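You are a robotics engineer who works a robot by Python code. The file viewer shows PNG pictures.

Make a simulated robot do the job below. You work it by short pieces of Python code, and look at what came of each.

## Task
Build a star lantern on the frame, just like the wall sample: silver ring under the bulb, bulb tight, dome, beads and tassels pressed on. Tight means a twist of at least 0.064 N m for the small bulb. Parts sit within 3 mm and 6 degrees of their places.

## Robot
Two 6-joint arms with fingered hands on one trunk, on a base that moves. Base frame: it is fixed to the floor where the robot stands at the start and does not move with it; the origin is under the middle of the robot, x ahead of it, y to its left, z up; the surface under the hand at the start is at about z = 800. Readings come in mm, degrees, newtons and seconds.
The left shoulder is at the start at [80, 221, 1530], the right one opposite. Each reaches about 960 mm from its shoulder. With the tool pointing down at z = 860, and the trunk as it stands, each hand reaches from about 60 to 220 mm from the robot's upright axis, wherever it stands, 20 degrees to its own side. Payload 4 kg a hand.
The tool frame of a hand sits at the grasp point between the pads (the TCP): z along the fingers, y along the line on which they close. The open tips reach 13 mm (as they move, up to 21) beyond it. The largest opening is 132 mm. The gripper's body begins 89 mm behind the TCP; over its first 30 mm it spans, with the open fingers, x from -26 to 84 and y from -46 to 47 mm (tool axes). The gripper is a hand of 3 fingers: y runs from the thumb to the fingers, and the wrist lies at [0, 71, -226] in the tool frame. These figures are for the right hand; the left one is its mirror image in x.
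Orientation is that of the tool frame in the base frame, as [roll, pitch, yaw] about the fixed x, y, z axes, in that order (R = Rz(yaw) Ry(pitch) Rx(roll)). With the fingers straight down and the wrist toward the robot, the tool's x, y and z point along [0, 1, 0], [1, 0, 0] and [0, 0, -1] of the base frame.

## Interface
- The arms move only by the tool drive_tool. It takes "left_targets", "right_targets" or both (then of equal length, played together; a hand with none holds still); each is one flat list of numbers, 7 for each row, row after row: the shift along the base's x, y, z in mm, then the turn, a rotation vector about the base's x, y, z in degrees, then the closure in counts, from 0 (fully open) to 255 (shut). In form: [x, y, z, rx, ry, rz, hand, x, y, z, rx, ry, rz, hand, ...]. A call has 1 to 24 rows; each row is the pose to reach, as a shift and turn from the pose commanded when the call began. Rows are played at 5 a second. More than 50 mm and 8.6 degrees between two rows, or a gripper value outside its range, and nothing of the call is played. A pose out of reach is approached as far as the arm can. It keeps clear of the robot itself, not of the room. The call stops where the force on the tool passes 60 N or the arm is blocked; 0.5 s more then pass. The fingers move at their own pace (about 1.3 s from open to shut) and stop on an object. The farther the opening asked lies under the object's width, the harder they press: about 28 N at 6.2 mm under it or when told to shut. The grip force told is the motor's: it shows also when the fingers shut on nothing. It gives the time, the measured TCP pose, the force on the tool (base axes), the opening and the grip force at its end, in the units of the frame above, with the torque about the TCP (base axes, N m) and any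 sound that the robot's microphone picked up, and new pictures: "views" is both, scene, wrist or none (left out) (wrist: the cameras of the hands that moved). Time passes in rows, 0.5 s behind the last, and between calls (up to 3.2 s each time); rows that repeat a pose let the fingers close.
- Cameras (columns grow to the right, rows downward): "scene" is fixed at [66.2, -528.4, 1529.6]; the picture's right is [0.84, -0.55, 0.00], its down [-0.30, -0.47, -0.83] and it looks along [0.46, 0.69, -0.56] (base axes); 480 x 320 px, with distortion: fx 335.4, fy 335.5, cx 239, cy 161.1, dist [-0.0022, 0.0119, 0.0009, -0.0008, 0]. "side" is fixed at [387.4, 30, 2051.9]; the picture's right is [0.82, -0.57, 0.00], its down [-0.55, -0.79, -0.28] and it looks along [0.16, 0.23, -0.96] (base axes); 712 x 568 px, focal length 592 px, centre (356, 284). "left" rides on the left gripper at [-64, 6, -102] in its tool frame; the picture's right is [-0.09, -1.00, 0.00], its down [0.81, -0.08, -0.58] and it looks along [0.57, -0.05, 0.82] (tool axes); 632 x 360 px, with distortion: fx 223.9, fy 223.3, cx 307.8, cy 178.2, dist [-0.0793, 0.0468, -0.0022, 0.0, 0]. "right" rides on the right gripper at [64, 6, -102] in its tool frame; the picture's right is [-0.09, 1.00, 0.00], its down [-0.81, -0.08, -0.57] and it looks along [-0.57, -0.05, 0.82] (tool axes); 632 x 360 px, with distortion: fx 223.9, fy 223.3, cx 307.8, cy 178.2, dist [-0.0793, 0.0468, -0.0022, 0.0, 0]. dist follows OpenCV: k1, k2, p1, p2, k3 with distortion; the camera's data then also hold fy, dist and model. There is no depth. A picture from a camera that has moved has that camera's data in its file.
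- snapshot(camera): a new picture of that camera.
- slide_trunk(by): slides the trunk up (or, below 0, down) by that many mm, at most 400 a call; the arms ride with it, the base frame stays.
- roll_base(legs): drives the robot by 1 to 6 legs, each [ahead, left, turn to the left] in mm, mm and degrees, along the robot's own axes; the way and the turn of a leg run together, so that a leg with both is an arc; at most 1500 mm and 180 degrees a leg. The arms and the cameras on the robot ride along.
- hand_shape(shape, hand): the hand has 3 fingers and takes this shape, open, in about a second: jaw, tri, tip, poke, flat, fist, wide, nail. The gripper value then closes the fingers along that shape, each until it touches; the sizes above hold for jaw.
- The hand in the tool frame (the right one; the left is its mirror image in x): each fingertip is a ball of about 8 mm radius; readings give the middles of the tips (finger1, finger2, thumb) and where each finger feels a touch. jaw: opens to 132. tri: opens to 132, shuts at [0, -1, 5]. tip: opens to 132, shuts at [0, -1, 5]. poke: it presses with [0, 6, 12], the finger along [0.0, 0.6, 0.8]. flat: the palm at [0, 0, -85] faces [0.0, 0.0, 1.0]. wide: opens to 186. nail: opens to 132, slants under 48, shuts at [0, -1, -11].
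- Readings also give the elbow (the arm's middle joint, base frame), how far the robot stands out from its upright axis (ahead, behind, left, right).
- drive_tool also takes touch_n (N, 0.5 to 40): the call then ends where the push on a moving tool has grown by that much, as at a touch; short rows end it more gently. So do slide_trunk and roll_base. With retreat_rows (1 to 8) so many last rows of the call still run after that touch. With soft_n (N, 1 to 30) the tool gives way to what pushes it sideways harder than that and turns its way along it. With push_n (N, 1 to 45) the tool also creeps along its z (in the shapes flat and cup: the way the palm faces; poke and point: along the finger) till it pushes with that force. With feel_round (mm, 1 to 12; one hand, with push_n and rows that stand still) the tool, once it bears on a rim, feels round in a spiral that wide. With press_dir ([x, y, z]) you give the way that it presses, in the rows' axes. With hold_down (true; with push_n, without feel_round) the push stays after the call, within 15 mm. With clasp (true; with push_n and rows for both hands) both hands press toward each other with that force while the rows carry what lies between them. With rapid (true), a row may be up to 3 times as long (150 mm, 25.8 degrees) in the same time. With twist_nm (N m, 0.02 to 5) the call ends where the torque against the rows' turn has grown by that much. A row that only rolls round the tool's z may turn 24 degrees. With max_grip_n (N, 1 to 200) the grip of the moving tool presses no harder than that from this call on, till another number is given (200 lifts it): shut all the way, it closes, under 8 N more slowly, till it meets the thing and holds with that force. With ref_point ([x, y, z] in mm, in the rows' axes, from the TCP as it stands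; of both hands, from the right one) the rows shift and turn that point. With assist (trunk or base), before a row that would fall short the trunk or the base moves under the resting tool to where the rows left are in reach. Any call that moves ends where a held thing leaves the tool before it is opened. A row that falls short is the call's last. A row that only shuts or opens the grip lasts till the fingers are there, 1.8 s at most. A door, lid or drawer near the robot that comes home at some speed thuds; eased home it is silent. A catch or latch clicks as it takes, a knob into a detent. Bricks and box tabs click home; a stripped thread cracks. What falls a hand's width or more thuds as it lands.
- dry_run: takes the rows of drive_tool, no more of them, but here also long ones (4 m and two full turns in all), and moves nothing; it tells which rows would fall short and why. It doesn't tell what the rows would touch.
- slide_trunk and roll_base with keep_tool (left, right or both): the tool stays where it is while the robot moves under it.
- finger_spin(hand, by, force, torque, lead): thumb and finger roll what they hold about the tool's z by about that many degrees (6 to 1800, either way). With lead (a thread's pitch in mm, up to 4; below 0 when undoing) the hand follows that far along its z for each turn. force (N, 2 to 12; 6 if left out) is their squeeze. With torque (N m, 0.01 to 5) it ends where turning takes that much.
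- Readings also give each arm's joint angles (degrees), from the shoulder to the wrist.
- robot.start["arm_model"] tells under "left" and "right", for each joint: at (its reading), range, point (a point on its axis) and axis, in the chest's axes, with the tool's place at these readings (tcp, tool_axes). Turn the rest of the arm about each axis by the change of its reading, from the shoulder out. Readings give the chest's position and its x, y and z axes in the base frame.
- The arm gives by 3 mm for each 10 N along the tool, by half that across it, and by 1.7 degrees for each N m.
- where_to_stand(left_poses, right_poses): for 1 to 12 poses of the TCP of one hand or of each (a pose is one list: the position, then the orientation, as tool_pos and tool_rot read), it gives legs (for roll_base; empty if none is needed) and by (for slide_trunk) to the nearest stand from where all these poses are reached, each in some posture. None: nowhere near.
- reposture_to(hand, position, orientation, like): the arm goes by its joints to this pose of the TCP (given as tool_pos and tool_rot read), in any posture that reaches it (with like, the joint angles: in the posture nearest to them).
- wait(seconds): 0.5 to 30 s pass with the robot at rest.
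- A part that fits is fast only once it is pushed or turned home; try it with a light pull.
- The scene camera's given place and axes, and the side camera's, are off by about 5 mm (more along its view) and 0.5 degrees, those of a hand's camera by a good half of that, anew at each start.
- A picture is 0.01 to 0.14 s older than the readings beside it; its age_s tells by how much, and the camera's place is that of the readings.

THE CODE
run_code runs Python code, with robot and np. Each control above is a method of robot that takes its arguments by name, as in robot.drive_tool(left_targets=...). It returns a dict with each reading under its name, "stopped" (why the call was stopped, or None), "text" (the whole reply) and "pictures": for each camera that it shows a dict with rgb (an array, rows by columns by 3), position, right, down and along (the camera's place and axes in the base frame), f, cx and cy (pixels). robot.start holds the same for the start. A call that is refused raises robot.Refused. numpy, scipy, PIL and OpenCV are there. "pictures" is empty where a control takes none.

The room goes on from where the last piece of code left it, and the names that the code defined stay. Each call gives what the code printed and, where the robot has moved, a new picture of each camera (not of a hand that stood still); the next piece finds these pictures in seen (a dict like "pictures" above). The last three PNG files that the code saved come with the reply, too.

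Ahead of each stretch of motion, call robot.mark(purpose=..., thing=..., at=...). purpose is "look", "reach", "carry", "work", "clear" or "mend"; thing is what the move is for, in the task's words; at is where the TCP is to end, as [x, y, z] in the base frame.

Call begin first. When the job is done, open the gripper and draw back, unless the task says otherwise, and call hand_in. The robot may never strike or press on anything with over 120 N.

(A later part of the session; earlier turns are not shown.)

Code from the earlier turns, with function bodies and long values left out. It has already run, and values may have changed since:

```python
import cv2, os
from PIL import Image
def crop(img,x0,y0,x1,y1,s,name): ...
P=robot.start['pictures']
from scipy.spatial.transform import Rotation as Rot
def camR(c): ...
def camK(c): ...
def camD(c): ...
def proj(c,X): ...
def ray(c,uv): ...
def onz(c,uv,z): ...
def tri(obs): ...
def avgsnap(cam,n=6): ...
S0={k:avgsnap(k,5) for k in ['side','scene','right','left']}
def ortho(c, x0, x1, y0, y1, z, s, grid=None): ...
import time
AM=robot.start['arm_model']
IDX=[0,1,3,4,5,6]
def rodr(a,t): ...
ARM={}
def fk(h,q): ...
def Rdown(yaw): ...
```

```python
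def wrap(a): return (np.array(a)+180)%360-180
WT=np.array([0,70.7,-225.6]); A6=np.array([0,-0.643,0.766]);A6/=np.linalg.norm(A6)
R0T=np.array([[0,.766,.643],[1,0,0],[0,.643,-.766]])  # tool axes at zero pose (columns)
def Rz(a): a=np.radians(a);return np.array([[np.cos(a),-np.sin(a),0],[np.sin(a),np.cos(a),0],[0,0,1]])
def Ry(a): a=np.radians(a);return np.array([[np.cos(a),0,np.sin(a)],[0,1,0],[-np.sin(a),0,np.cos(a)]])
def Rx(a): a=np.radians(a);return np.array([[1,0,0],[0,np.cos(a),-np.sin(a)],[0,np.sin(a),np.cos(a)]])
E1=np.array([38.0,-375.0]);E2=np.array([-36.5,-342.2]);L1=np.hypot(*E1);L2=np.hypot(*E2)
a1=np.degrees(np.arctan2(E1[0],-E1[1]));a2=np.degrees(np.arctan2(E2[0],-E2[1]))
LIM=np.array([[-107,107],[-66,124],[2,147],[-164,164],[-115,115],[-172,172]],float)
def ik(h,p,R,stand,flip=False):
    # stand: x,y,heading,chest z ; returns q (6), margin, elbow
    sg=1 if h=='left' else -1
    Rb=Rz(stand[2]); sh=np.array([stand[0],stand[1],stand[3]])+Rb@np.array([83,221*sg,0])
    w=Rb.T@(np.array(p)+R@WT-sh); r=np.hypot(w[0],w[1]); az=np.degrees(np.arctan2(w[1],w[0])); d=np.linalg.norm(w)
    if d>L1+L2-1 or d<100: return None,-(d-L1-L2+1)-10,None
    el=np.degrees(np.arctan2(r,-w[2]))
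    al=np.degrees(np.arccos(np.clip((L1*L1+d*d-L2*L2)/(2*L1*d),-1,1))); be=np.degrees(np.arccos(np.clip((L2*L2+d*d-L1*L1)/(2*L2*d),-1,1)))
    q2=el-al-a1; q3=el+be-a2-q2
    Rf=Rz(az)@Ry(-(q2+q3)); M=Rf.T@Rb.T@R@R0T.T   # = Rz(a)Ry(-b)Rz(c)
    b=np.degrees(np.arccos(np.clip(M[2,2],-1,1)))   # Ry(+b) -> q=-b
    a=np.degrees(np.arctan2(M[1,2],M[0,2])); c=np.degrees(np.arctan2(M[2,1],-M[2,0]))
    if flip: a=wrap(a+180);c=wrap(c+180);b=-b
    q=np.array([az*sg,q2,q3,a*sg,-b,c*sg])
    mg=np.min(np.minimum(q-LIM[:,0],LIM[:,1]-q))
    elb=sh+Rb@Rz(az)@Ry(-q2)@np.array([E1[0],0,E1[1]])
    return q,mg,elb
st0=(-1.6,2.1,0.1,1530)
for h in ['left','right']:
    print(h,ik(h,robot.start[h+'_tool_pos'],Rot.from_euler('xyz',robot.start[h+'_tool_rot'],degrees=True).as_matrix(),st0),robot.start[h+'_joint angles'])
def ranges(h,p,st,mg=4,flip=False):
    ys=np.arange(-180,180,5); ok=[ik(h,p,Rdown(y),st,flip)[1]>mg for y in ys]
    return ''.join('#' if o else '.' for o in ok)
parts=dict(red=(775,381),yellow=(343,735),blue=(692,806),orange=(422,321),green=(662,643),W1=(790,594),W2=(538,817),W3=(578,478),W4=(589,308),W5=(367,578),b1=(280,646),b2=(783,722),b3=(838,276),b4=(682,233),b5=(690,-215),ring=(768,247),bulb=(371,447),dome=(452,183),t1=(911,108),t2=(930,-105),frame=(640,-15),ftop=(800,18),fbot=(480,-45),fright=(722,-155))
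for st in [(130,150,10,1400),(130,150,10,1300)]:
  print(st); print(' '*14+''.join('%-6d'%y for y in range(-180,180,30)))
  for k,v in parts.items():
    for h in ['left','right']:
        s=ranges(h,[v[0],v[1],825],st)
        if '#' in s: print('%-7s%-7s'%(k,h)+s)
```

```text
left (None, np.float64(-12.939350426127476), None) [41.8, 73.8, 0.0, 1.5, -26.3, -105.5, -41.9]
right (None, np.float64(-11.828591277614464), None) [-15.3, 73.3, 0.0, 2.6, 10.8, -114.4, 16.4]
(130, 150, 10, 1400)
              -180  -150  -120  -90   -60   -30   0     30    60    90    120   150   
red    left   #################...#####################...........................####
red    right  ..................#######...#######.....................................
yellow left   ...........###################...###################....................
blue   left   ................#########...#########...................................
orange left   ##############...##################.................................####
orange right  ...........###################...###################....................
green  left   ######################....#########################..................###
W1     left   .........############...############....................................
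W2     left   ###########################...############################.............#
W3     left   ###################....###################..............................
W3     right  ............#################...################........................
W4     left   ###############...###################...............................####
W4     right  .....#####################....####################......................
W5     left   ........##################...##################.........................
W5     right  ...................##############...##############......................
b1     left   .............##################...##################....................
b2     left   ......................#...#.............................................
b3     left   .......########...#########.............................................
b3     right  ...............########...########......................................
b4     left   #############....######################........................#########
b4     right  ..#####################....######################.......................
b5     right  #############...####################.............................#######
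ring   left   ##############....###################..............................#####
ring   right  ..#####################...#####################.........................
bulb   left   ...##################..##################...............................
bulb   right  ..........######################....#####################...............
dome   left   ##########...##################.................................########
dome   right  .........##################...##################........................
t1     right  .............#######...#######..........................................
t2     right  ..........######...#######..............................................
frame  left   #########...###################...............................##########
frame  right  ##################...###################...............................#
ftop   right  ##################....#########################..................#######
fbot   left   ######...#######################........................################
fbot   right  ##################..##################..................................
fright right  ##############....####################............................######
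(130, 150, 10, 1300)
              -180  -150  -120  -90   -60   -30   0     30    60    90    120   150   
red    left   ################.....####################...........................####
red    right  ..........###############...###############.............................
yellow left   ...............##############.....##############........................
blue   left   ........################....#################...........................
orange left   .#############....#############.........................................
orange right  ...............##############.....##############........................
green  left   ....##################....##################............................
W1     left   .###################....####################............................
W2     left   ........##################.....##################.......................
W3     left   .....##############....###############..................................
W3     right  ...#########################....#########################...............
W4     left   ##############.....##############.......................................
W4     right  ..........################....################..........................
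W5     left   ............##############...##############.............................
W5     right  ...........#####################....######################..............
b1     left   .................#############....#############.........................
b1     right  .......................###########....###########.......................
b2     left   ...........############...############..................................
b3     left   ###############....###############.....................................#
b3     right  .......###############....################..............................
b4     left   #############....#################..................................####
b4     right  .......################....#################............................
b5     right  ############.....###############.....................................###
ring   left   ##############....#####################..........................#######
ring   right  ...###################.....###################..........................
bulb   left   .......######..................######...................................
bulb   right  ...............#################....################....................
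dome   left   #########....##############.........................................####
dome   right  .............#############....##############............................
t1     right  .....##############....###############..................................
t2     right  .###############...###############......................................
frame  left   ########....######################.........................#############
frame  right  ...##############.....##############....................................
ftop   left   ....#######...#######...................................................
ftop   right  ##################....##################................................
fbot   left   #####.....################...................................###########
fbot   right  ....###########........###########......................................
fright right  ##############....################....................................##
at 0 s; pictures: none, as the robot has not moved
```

```python
FC=np.array([638,-15.]);FA=11.6
def pol(r,a): return FC+r*np.array([np.cos(np.radians(a)),np.sin(np.radians(a))])
jobs={ 'red':((775,381),pol(75,FA),3),'yellow':((343,735),pol(75,FA-72),-74),'blue':((692,806),pol(75,FA-144),-156),'orange':((422,321),pol(75,FA+144),-75),'green':((662,643),pol(75,FA+72),-131),
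 'W1':((790,594),pol(110,FA+108),-74),'W2':((538,817),pol(110,FA+36),-125),'W3':((578,478),pol(110,FA-36),-108),'W4':((589,308),pol(110,FA-108),-15),'W5':((367,578),pol(110,FA+36),-52),
 'W1b':((790,594),pol(110,FA+180),-2),'W2b':((538,817),pol(110,FA+108),-53),
 'b1':((280,646),pol(162,FA+144),None),'b2':((783,722),pol(162,FA+72),None),'b3':((838,276),pol(162,FA),None),'b4':((682,233),pol(162,FA-144),None),'ring':((768,247),FC,None),'bulb':((371,447),FC,None),'dome':((452,183),FC,None)}
del jobs['W1'],jobs['W2']
def mprof(h,p,st,ys,zs=(822,900)):
    out=[]
    for y in ys:
        m=1e9
        for z in zs:
            q,mg,e=ik(h,[p[0],p[1],z],Rdown(y),st)
            if q is None: m=min(m,mg);continue
            mg=min(mg,(q[2]-12)*0.7)
            if (q[5]>0)==(h=='left'): mg=-50
            m=min(m,mg)
        out.append(m)
    return np.array(out)
ys=np.arange(-180,180,6)
def score(st,verbose=False):
    res={}
    for k,(a,b,d) in jobs.items():
        ma=mprof('left',a,st,ys)
        if d is None:
            mb=mprof('left',b,st,ys); res[k]=(min(ma.max(),mb.max()),ys[ma.argmax()],ys[mb.argmax()])
        else:
            mb=mprof('left',b,st,ys+d); m=np.minimum(ma,mb); res[k]=(m.max(),ys[m.argmax()],ys[m.argmax()]+d)
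    if verbose:
        for k in res: print(k,np.round(res[k]))
    return min(v[0] for v in res.values()),min(res,key=lambda k:res[k][0])
print(ik('left',[600,400,830],Rdown(0),(130,150,10,1350)))
t0=time.time()
for sx,sy in [(230,300),(270,300),(310,300),(230,350),(270,350),(310,350),(270,400),(310,400)]:
    for z in [1330,1380,1430]:
        hd=-10; o=Rz(hd)@[83,221,0]; st=(sx-o[0],sy-o[1],hd,z)
        print(sx,sy,z,np.round(st),score(st))
print(time.time()-t0)
```

```text
(array([ -17.04905896,    8.51628356,   99.45065596,  -42.17834225,
       -108.14042816,  -96.58182524]), np.float64(6.85957183501165), array([265.77391821, 370.62832562, 984.76225755]))
230 300 1330 [ 110.   97.  -10. 1330.] (np.float64(-3.9896040716690493), 'blue')
230 300 1380 [ 110.   97.  -10. 1380.] (np.float64(-28.975933603555745), 'blue')
230 300 1430 [ 110.   97.  -10. 1430.] (np.float64(-50.0), 'blue')
270 300 1330 [ 150.   97.  -10. 1330.] (np.float64(-4.470540416063955), 'orange')
270 300 1380 [ 150.   97.  -10. 1380.] (np.float64(-0.4341888834329666), 'W1b')
270 300 1430 [ 150.   97.  -10. 1430.] (np.float64(-21.88177653189905), 'blue')
310 300 1330 [ 190.   97.  -10. 1330.] (np.float64(-7.2043491397390085), 'orange')
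310 300 1380 [ 190.   97.  -10. 1380.] (np.float64(-2.8941369131883334), 'W1b')
310 300 1430 [ 190.   97.  -10. 1430.] (np.float64(1.6124588283282293), 'W1b')
230 350 1330 [ 110.  147.  -10. 1330.] (np.float64(-2.5605638980041476), 'bulb')
230 350 1380 [ 110.  147.  -10. 1380.] (np.float64(4.6565436389689125), 'bulb')
230 350 1430 [ 110.  147.  -10. 1430.] (np.float64(-18.960262217832565), 'blue')
270 350 1330 [ 150.  147.  -10. 1330.] (np.float64(-5.5058693108559), 'bulb')
270 350 1380 [ 150.  147.  -10. 1380.] (np.float64(2.0210701834111546), 'bulb')
270 350 1430 [ 150.  147.  -10. 1430.] (np.float64(5.610841943543619), 'W1b')
310 350 1330 [ 190.  147.  -10. 1330.] (np.float64(-7.084447466100215), 'bulb')
310 350 1380 [ 190.  147.  -10. 1380.] (np.float64(-0.8259559949924125), 'W1b')
310 350 1430 [ 190.  147.  -10. 1430.] (np.float64(3.1275919124933296), 'W1b')
270 400 1330 [ 150.  197.  -10. 1330.] (np.float64(-7.597509795335128), 'bulb')
270 400 1380 [ 150.  197.  -10. 1380.] (np.float64(0.11053941401493717), 'bulb')
270 400 1430 [ 150.  197.  -10. 1430.] (np.float64(7.8271553635374005), 'yellow')
310 400 1330 [ 190.  197.  -10. 1330.] (np.float64(-9.79156345432132), 'bulb')
310 400 1380 [ 190.  197.  -10. 1380.] (np.float64(-1.8189071617454715), 'bulb')
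310 400 1430 [ 190.  197.  -10. 1430.] (np.float64(5.925908299049539), 'W1b')
17.44007158279419
at 0 s; pictures: none, as the robot has not moved
```

```python
a=ortho(S0['side'],250,850,500,920,805,1.7,50); b=ortho(S0['left'],250,850,500,920,805,1.7,50)
Image.fromarray(np.hstack([a,b])).save('a.png')
a=ortho(S0['side'],440,980,-250,180,815,1.8,50); b=ortho(S0['right'],440,980,-250,180,815,1.8,50)
Image.fromarray(np.hstack([a,b])).save('b.png')
crop(S0['side']['rgb'],545,180,650,275,8,'c.png')
```

```text
at 0 s; pictures: a.png, b.png, c.png
```

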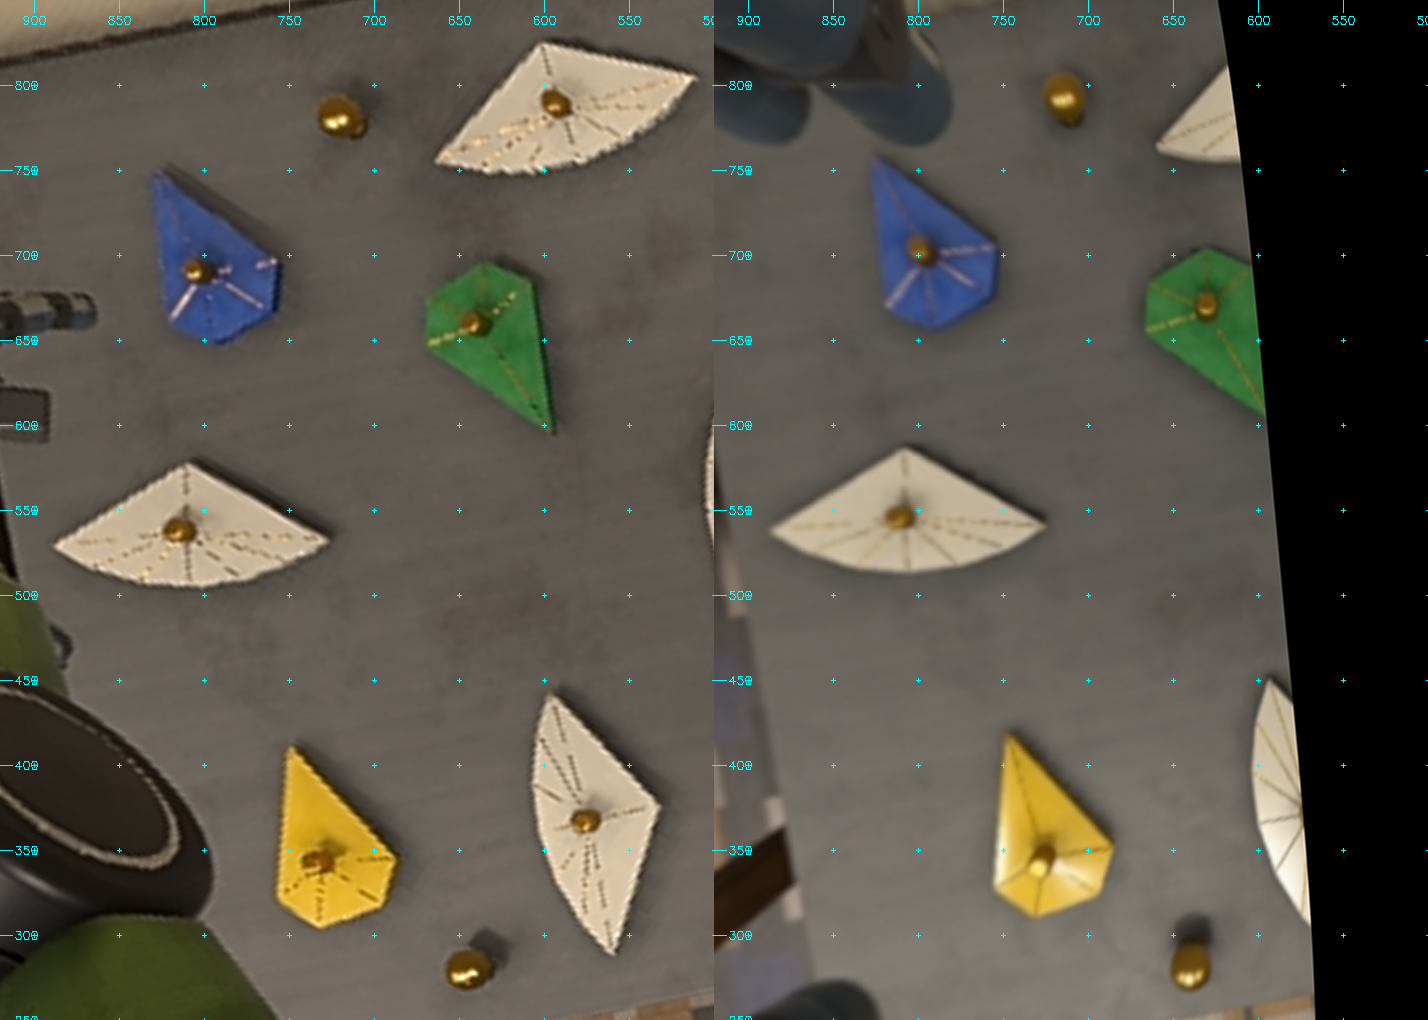

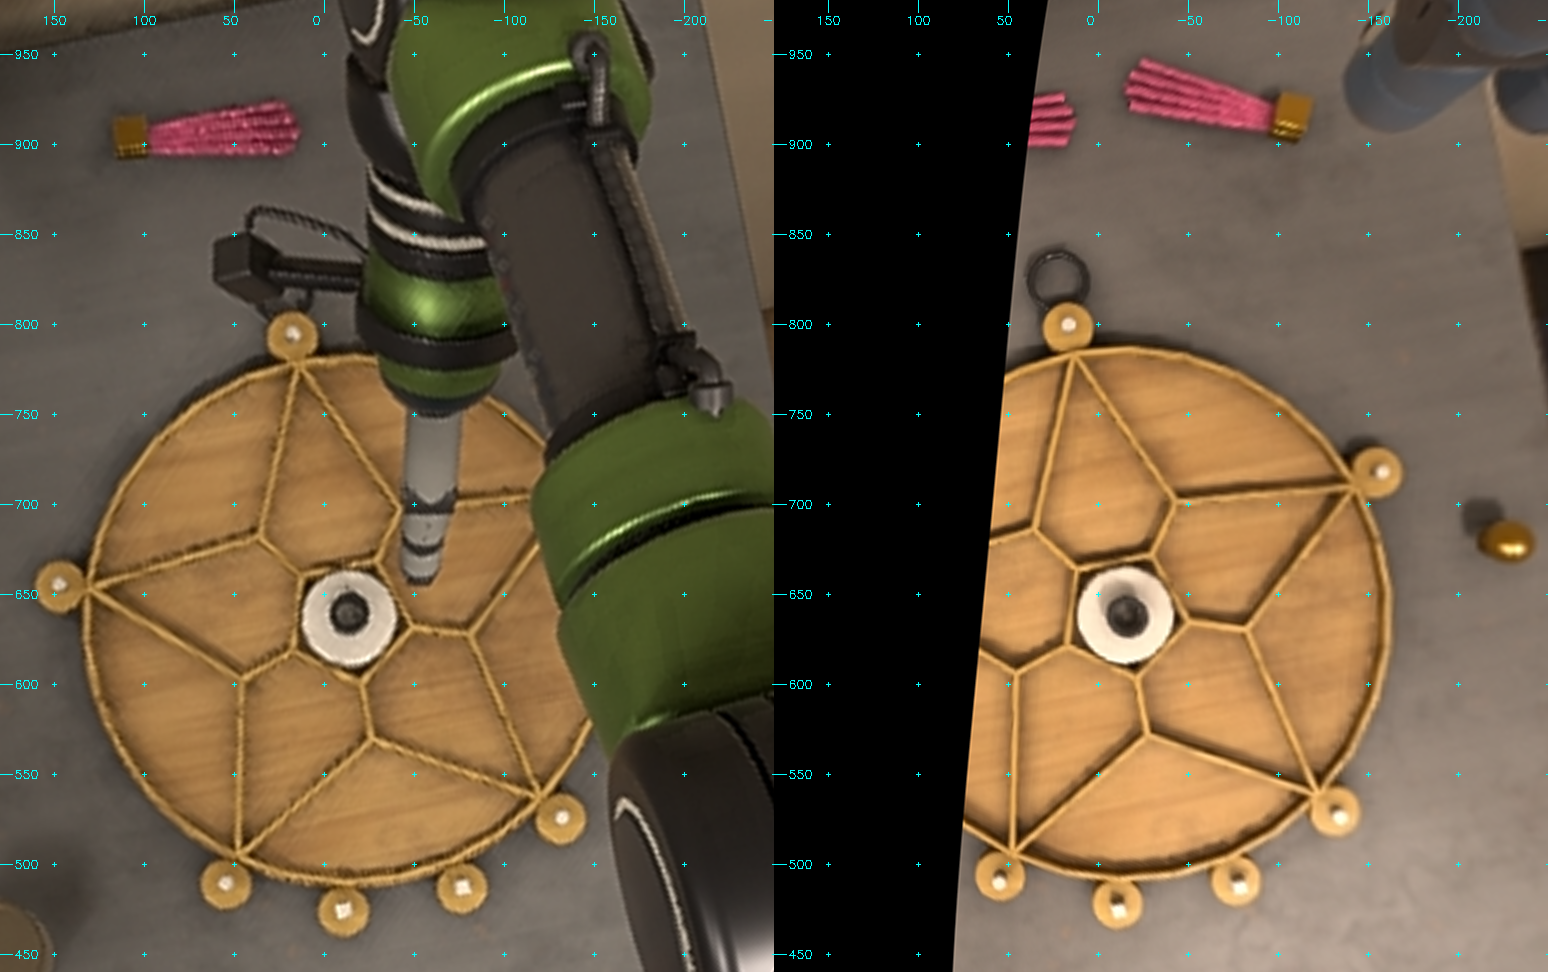

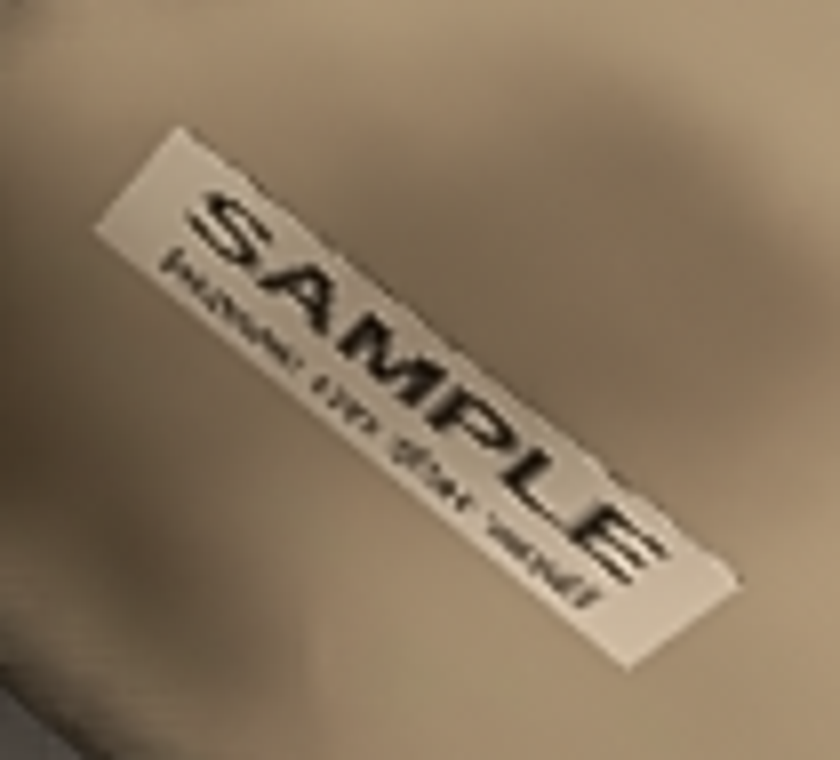

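```python
def RfromE(e): return Rot.from_euler('xyz',e,degrees=True).as_matrix()
def yawof(R): return np.degrees(np.arctan2(R[1,0],R[0,0]))
LAST=dict(robot.start)
CMD={h:[np.array(LAST[h+'_tool_pos'],float),RfromE(LAST[h+'_tool_rot'])] for h in ['left','right']}
GRIP={'left':0,'right':0}
LOG=[]
def meas(h): return np.array(LAST[h+'_tool_pos'],float),RfromE(LAST[h+'_tool_rot'])
def stand():
    b=LAST['robot x, y, heading']; c=LAST['chest position']; return (b[0],b[1],b[2],c[2])
def upd(r):
    for k,v in r.items():
        if k not in('pictures',): LAST[k]=v
    LOG.append({k:v for k,v in r.items() if k!='pictures'})
def resync(hs=('left','right')):
    for h in hs: CMD[h]=list(meas(h))
def show(h,r=None):
    r=r or LAST; p,R=meas(h)
    print('t',r.get('t'),'stop:',r.get('stopped'),'|',h,'pos',r[h+'_tool_pos'],'rot',r[h+'_tool_rot'],'meas-cmd',np.round(p-CMD[h][0],1),np.round(np.degrees(Rot.from_matrix(R@CMD[h][1].T).as_rotvec()),2),'F',r[h+'_wrist_force'],'T',r[h+'_ft_torque'],'w',r[h+'_grip_width'],'gf',r[h+'_grasp_force'],'q',r[h+'_joint angles'],'chest',r['chest position'][2])
    known=set(robot.start.keys())
    ex={k:v for k,v in r.items() if k not in known and k!='pictures' and (r is not LAST)}
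    if ex: print('   extra',ex)
def interp(p0,R0,p1,R1,s,dyaw=None):
    if dyaw is None: rv=Rot.from_matrix(R1@R0.T).as_rotvec(); R=Rot.from_rotvec(rv*s).as_matrix()@R0
    else:
        Re=Rz(dyaw)@R0; rv=Rot.from_matrix(Re.T@R1).as_rotvec(); R=Rz(dyaw*s)@R0@Rot.from_rotvec(rv*s).as_matrix()
    return p0+(p1-p0)*s,R
def torows(h,poses,grips):
    p0,R0=CMD[h]; rows=[]; prev=np.zeros(3)
    for (p,R),g in zip(poses,grips):
        rv=np.degrees(Rot.from_matrix(R@R0.T).as_rotvec()); n=np.linalg.norm(rv)
        if n>1e-6:
            alt=rv*(n-360)/n
            if np.linalg.norm(alt-prev)<np.linalg.norm(rv-prev): rv=alt
        prev=rv; rows+=[float(x) for x in np.round(np.r_[p-p0,rv],2)]+[int(round(g))]
    return rows
def checkpath(h,poses,st=None,pr=True):
    st=st or stand(); out=[ik(h,p,R,st) for p,R in poses]
    mg=[round(float(o[1])) for o in out]
    if pr: print('margins',mg)
    return out
def smooth(s): return s*s*(3-2*s)
def ease(n):
    v=np.ones(n)
    if n>=4: v[0]=v[-1]=.45
    if n>=7: v[0]=v[-1]=.35; v[1]=v[-2]=.8
    return np.cumsum(v)/v.sum()
def drive(h,poses,grips,views='none',**kw):
    if np.isscalar(grips): grips=[grips]*len(poses)
    r=robot.drive_tool(**{h+'_targets':torows(h,poses,grips)},views=views,**kw); upd(r); GRIP[h]=grips[-1]
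    if r['stopped'] or any(k in kw for k in('push_n','soft_n')): resync([h])
    else: CMD[h]=[np.array(poses[-1][0],float),poses[-1][1]]
    show(h,r); return r
VIEWS=[]
def keep(c,h,tag):
    c=dict(c); c['h']=h; c['tp'],c['tR']=meas(h); c['tag']=tag; c['tips']=LAST[h+'_fingertips']; VIEWS.append(c); return c
def look(h,tag,n=4): return keep(avgsnap(h,n),h,tag)
keep(S0['left'],'left','start');keep(S0['right'],'right','start')
n=14
ss=ease(n)
pl=[];pr_=[]
for s in ss:
    p,_=interp(*CMD['left'],np.array([386,356,1100.]),Rdown(-5),s); _,R=interp(*CMD['left'],np.array([386,356,1100.]),Rdown(-5),s); pl.append((p,R))
    p,_=interp(*CMD['right'],np.array([470,-500,1100.]),Rdown(160),s); _,R=interp(*CMD['right'],np.array([470,-500,1100.]),Rdown(160),s); pr_.append((p,R))
o=checkpath('left',pl); print(np.round(o[-1][0]));o=checkpath('right',pr_); print(np.round(o[-1][0]))
print(robot.dry_run(left_targets=torows('left',pl,[0]*n),right_targets=torows('right',pr_,[0]*n))['text'])
```

```text
margins [-3, -7, -9, -9, -8, -6, -5, -3, -1, 1, 3, 5, 7, 7]
[  12.   -5.  131.  -40. -108. -126.]
margins [-13, -21, -27, -30, -31, -30, -27, -23, -18, -12, -7, 0, 5, 7]
[  28.   18.  102.  -42. -108. -116.]
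left hand would fall short: row 1, 2, 3, 4, 5, 6, 7, 8, 9, 10, 11, 12, 13, 14 (row 1: joint 3 at its end (1 is at the shoulder); short by 9.0 mm and 2.0 degrees; another posture of the arm reaches the last pose; with assist the robot looks for a place from which the rows are in reach)
right hand would fall short: row 1, 2, 3, 4, 5, 6, 7, 8, 9, 10, 11, 12, 13, 14 (row 1: joint 3, 5 at its end (1 is at the shoulder); short by 9.0 mm and 1.0 degrees; another posture of the arm reaches the last pose; with assist the robot looks for a place from which the rows are in reach)
left fingertips at the last pose, as now bent (base frame): [[364.0, 279.0, 1097.0], [388.0, 277.0, 1097.0], [389.0, 426.0, 1098.0]]
right fingertips at the last pose, as now bent (base frame): [[481.0, -429.0, 1096.0], [503.0, -438.0, 1096.0], [441.0, -573.0, 1097.0]]
at 0 s; pictures: scene, side
```

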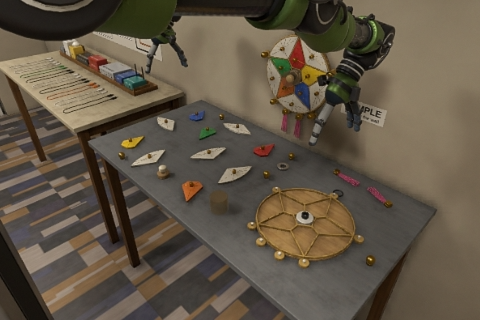

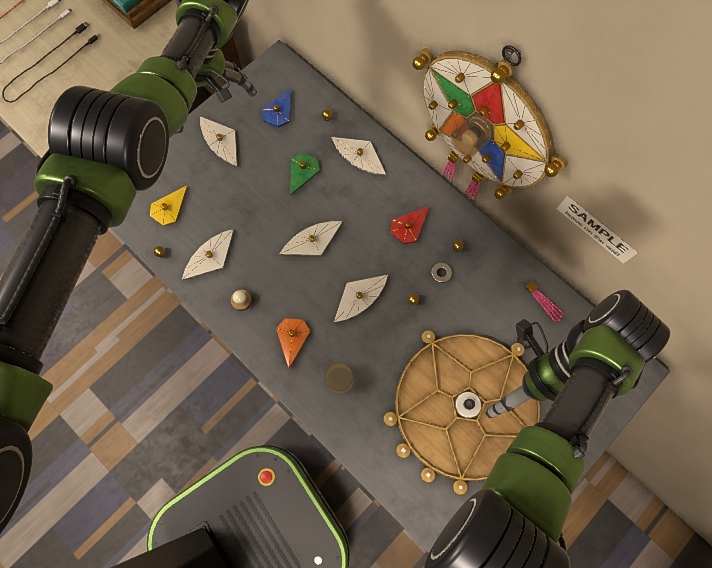

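```python
def uv_(p): 
    p=np.atleast_2d(p); return p@Rz(10)
CH=np.array(LAST['chest position']);CA=np.array(LAST['chest axes']).T
tg={'left':(np.array([420,330,1090.]),-20),'right':(np.array([520,-450,1090.]),180)}
for h in tg:
    q,mg,e=ik(h,tg[h][0],Rdown(tg[h][1]),stand()); print(h,np.round(q),mg,e)
    q0=np.array(LAST[h+'_joint angles'])[IDX]
    for s in np.linspace(0,1,9):
        p,R,pts,_=fk(h,q0+(q-q0)*s); p=CH+CA@p; print(np.round(p),np.round(uv_(p)[0,:2]),np.round(R[:,2],2))
```

```text
left [   7.   -4.  128.  -36. -101. -132.] 14.225950994907578 [  94.79273151  225.00924092 1153.33564459]
[ 527.  682. 1113.] [638. 580.] [ 0.01  0.   -1.  ]
[ 572.  646. 1082.] [676. 537.] [ 0.07 -0.04 -1.  ]
[ 600.  600. 1058.] [695. 487.] [ 0.1  -0.08 -0.99]
[ 609.  547. 1041.] [695. 433.] [ 0.11 -0.11 -0.99]
[ 601.  493. 1031.] [677. 381.] [ 0.1  -0.13 -0.99]
[ 575.  440. 1031.] [643. 333.] [ 0.07 -0.13 -0.99]
[ 535.  393. 1040.] [595. 294.] [ 0.04 -0.11 -0.99]
[ 482.  355. 1059.] [537. 266.] [ 0.02 -0.07 -1.  ]
[ 421.  327. 1089.] [472. 249.] [ 0.  0. -1.]
right [  20.   17.  101.  -38. -100. -123.] 15.049902263367969 [ 221.53529582 -269.95381166 1183.70867558]
[ 679.  -38. 1113.] [ 662. -155.] [ 0.01  0.   -1.  ]
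[ 721.  -77. 1092.] [ 697. -201.] [ 0.14  0.12 -0.98]
[ 745. -123. 1078.] [ 712. -250.] [ 0.22  0.21 -0.95]
[ 750. -174. 1069.] [ 708. -302.] [ 0.27  0.27 -0.92]
[ 737. -230. 1064.] [ 686. -355.] [ 0.27  0.29 -0.92]
[ 706. -288. 1062.] [ 645. -407.] [ 0.25  0.28 -0.93]
[ 658. -347. 1064.] [ 588. -456.] [ 0.19  0.22 -0.96]
[ 596. -403. 1072.] [ 517. -500.] [ 0.11  0.13 -0.99]
[ 520. -453. 1089.] [ 433. -536.] [ 0.  0. -1.]
at 0 s; pictures: none, as the robot has not moved
```

```python
def call(f,**kw):
    r=getattr(robot,f)(**kw); upd(r); return r
def like7(q): return [float(x) for x in [q[0],q[1],0,q[2],q[3],q[4],q[5]]]
for h,thing,at in [('left','panels',[420,330,1090]),('right','bead and tassels',[520,-450,1090])]:
    robot.mark(purpose='reach',thing=thing,at=at)
    q,mg,e=ik(h,tg[h][0],Rdown(tg[h][1]),stand())
    r=call('reposture_to',hand=h,position=[float(x) for x in tg[h][0]],orientation=[180,0,tg[h][1]],like=like7(q))
    CMD[h]=[tg[h][0].copy(),Rdown(tg[h][1])]; show(h,r)
print(r['text'])
look('left','ready');look('right','ready');S1=avgsnap('side',4)
```

```text
t 4.7 stop: None | left pos [419.5, 329.9, 1089.3] rot [179.9, -0.1, -19.8] meas-cmd [-0.5 -0.1 -0.7] [-0.13 -0.06  0.2 ] F [0.8, -0.7, -0.2] T [0.0, 0.0, -0.02] w 132.1 gf 0.1 q [7.6, -4.0, 0.0, 128.7, -35.5, -100.9, -131.8] chest 1529.8
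t 8.7 stop: None | right pos [519.6, -449.5, 1089.8] rot [179.8, -0.3, 179.7] meas-cmd [-0.4  0.5 -0.2] [ 0.2  0.3 -0.3] F [0.8, -0.1, 0.2] T [-0.01, 0.02, 0.01] w 131.6 gf 0.0 q [19.8, 17.6, 0.0, 101.5, -38.1, -100.7, -123.2] chest 1529.8
t: 8.7
left_tool_pos: [420.0, 329.1, 1091.3]
left_tool_rot: [179.9, -0.1, -19.8]
left_wrist_force: [0.0, 0.5, -0.1]
left_ft_torque: [-0.01, 0.0, 0.01]
left_grip_width: 132.1
left_grasp_force: 0.1
left_shape: jaw
left_fingertips: [[-11.9, 74.4, 4.6], [11.8, 74.1, 4.0], [-0.8, -74.7, 4.5]]
left_joint angles: [7.6, -3.8, 0.0, 128.5, -35.5, -100.9, -131.8]
left_elbow: [91.8, 222.0, 1153.1]
right_tool_pos: [519.6, -449.5, 1089.8]
right_tool_rot: [179.8, -0.3, 179.7]
right_wrist_force: [0.8, -0.1, 0.2]
right_ft_torque: [-0.01, 0.02, 0.01]
right_grip_width: 131.6
right_grasp_force: 0.0
right_shape: jaw
right_fingertips: [[11.2, 74.4, 5.0], [-11.5, 74.9, 4.7], [0.0, -75.3, 3.5]]
right_joint angles: [19.8, 17.6, 0.0, 101.5, -38.1, -100.7, -123.2]
right_elbow: [216.6, -270.2, 1183.6]
trunk travel left (down, up): [-783.0, 57.0]
robot x, y, heading: [-1.6, 2.1, 0.1]
stands out: [576.0, 290.0, 414.0, 536.0]
chest position: [3.1, -1.5, 1529.8]
chest axes: [[1.0, 0.0, -0.002], [0.0, 1.0, 0.0003], [0.002, -0.0003, 1.0]]
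at 9 s; pictures: scene, right, left, side
```

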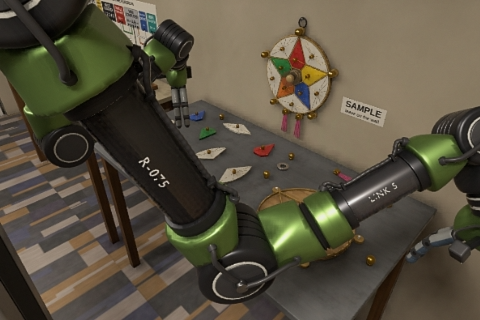

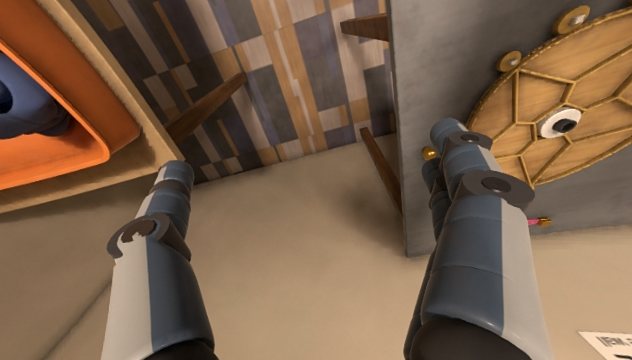

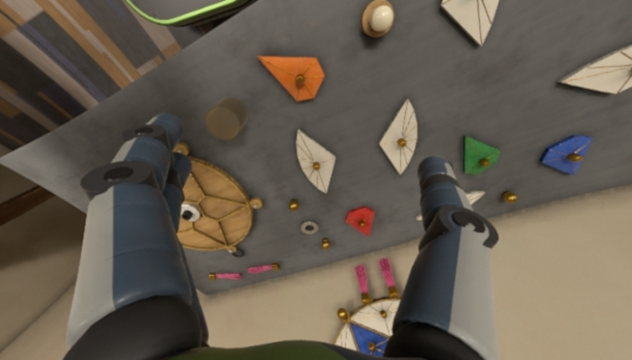

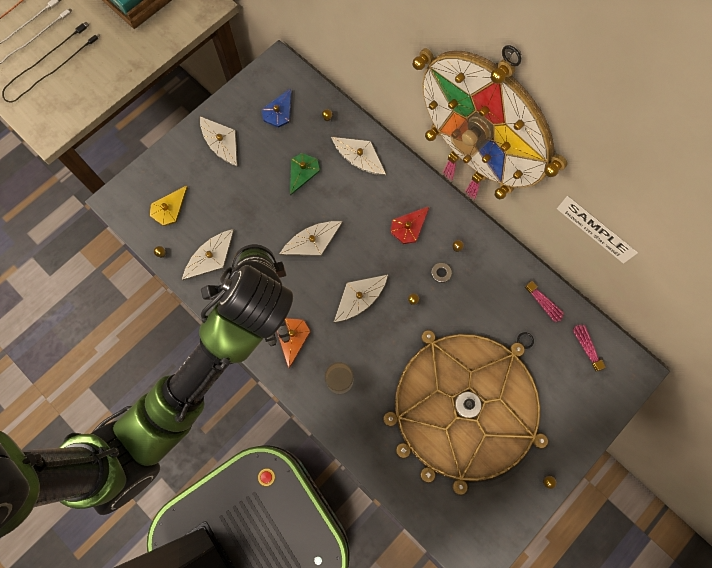

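```python
robot.mark(purpose='reach',thing='panels',at=[616,396,970])
r=call('roll_base',legs=[[101,199,-15]]); resync(); show('left',r); print(r['robot x, y, heading'])
look('left','rolled');look('right','rolled')
r=call('slide_trunk',by=-120); resync(); show('left',r)
look('left','slid');look('right','slid')
r=call('hand_shape',shape='tri',hand='left'); print(r['text'])
```

```text
t 11.2 stop: None | left pos [615.7, 393.6, 1090.9] rot [-179.8, -0.1, -34.8] meas-cmd [0. 0. 0.] [0. 0. 0.] F [-0.4, 0.6, -0.3] T [-0.03, -0.02, 0.02] w 132.1 gf 0.1 q [7.7, -3.9, 0.0, 128.6, -35.5, -100.9, -131.8] chest 1530.6
[124.9, 186.4, -15.1]
t 13.4 stop: None | left pos [616.2, 394.4, 970.6] rot [-179.9, -0.1, -34.8] meas-cmd [0. 0. 0.] [0. 0. 0.] F [0.0, 0.9, 0.5] T [0.01, 0.0, 0.02] w 132.1 gf 0.0 q [7.6, -3.8, 0.0, 128.5, -35.5, -101.0, -131.8] chest 1411.8
t: 14.3
left_tool_pos: [616.3, 394.3, 970.2]
left_tool_rot: [-179.9, -0.1, -34.8]
left_wrist_force: [0.7, -0.1, 0.0]
left_ft_torque: [0.02, 0.0, -0.01]
left_grip_width: 132.1
left_grasp_force: 0.1
left_shape: tri
left_fingertips: [[-11.9, 74.4, 4.6], [11.8, 74.1, 4.0], [-0.8, -74.7, 4.5]]
left_joint angles: [7.6, -3.8, 0.0, 128.5, -35.5, -100.9, -131.8]
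left_elbow: [269.9, 375.7, 1032.8]
right_tool_pos: [512.2, -384.4, 970.5]
right_tool_rot: [179.9, -0.2, 164.6]
right_wrist_force: [0.2, -0.3, 0.9]
right_ft_torque: [0.01, 0.01, 0.01]
right_grip_width: 131.6
right_grasp_force: 0.0
right_shape: jaw
right_fingertips: [[11.2, 74.4, 5.0], [-11.5, 74.9, 4.7], [0.0, -75.3, 3.5]]
right_joint angles: [19.8, 17.6, 0.0, 101.5, -38.0, -100.7, -123.2]
right_elbow: [265.9, -133.3, 1065.1]
trunk travel left (down, up): [-663.0, 177.0]
robot x, y, heading: [124.9, 186.3, -15.1]
stands out: [576.0, 290.0, 414.0, 536.0]
chest position: [128.7, 184.1, 1411.7]
chest axes: [[0.9654, -0.2607, -0.002], [0.2607, 0.9654, 0.0003], [0.0019, -0.0008, 1.0]]
at 14 s; pictures: scene, right, left, side
```

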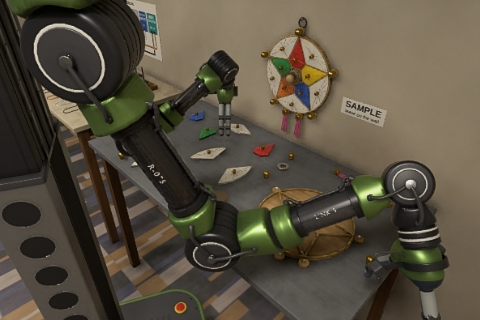

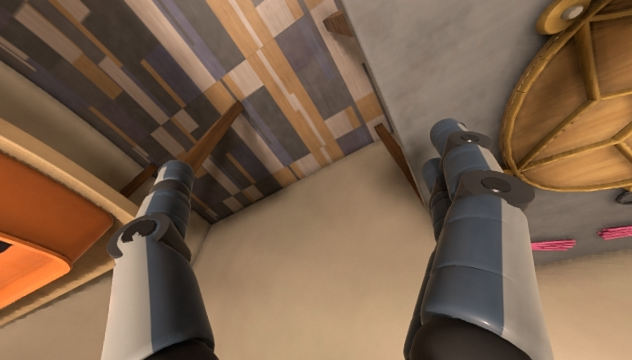

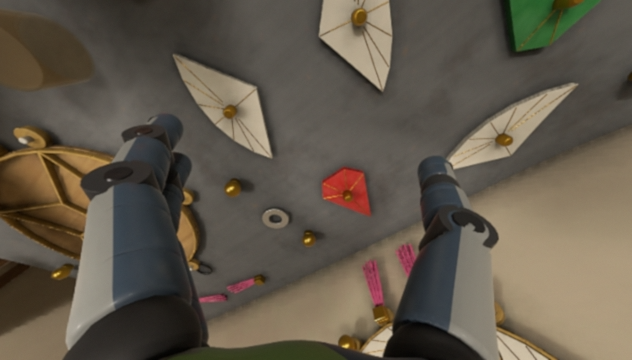

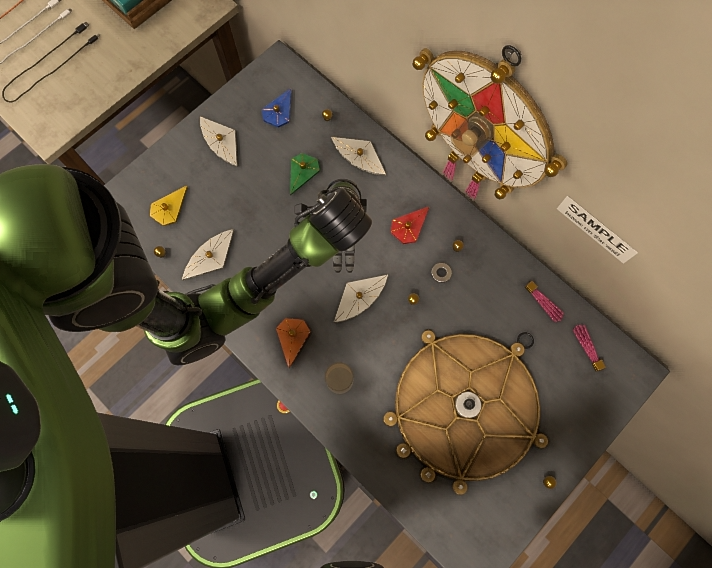

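```python
print([(v['h'],v['tag']) for v in VIEWS])
V=lambda h,tag:[v for v in VIEWS if v['h']==h and v['tag']==tag][-1]
v=V('left','slid')
crop(v['rgb'],160,0,420,260,5,'a.png')
crop(V('right','slid')['rgb'],470,0,632,260,5,'b.png')
crop(V('left','rolled')['rgb'],150,0,632,360,3,'c.png')
for v in VIEWS:
    print(v['h'],v['tag'],np.round(v['tR'].T@(v['position']-v['tp']),2),np.round(np.degrees(Rot.from_matrix(camR(v)@v['tR']).as_rotvec()),2))
```

```text
[('left', 'start'), ('right', 'start'), ('left', 'ready'), ('right', 'ready'), ('left', 'rolled'), ('right', 'rolled'), ('left', 'slid'), ('right', 'slid')]
left start [ -65.58    6.62 -102.2 ] [ 26.55 -29.14  91.99]
right start [  63.82    6.72 -102.22] [ 26.46  29.07 -92.05]
left ready [ -63.73    6.29 -102.7 ] [ 26.38 -29.26  92.06]
right ready [  63.16    6.72 -101.05] [ 26.45  29.33 -91.93]
left rolled [ -63.24    5.11 -103.93] [ 26.75 -29.04  91.99]
right rolled [  63.83    6.55 -101.37] [ 26.41  29.11 -92.03]
left slid [ -63.65    6.8  -103.42] [ 26.52 -29.02  91.94]
right slid [  64.62    6.43 -101.56] [ 26.37  29.06 -92.04]
at 14 s; pictures: a.png, b.png, c.png
```

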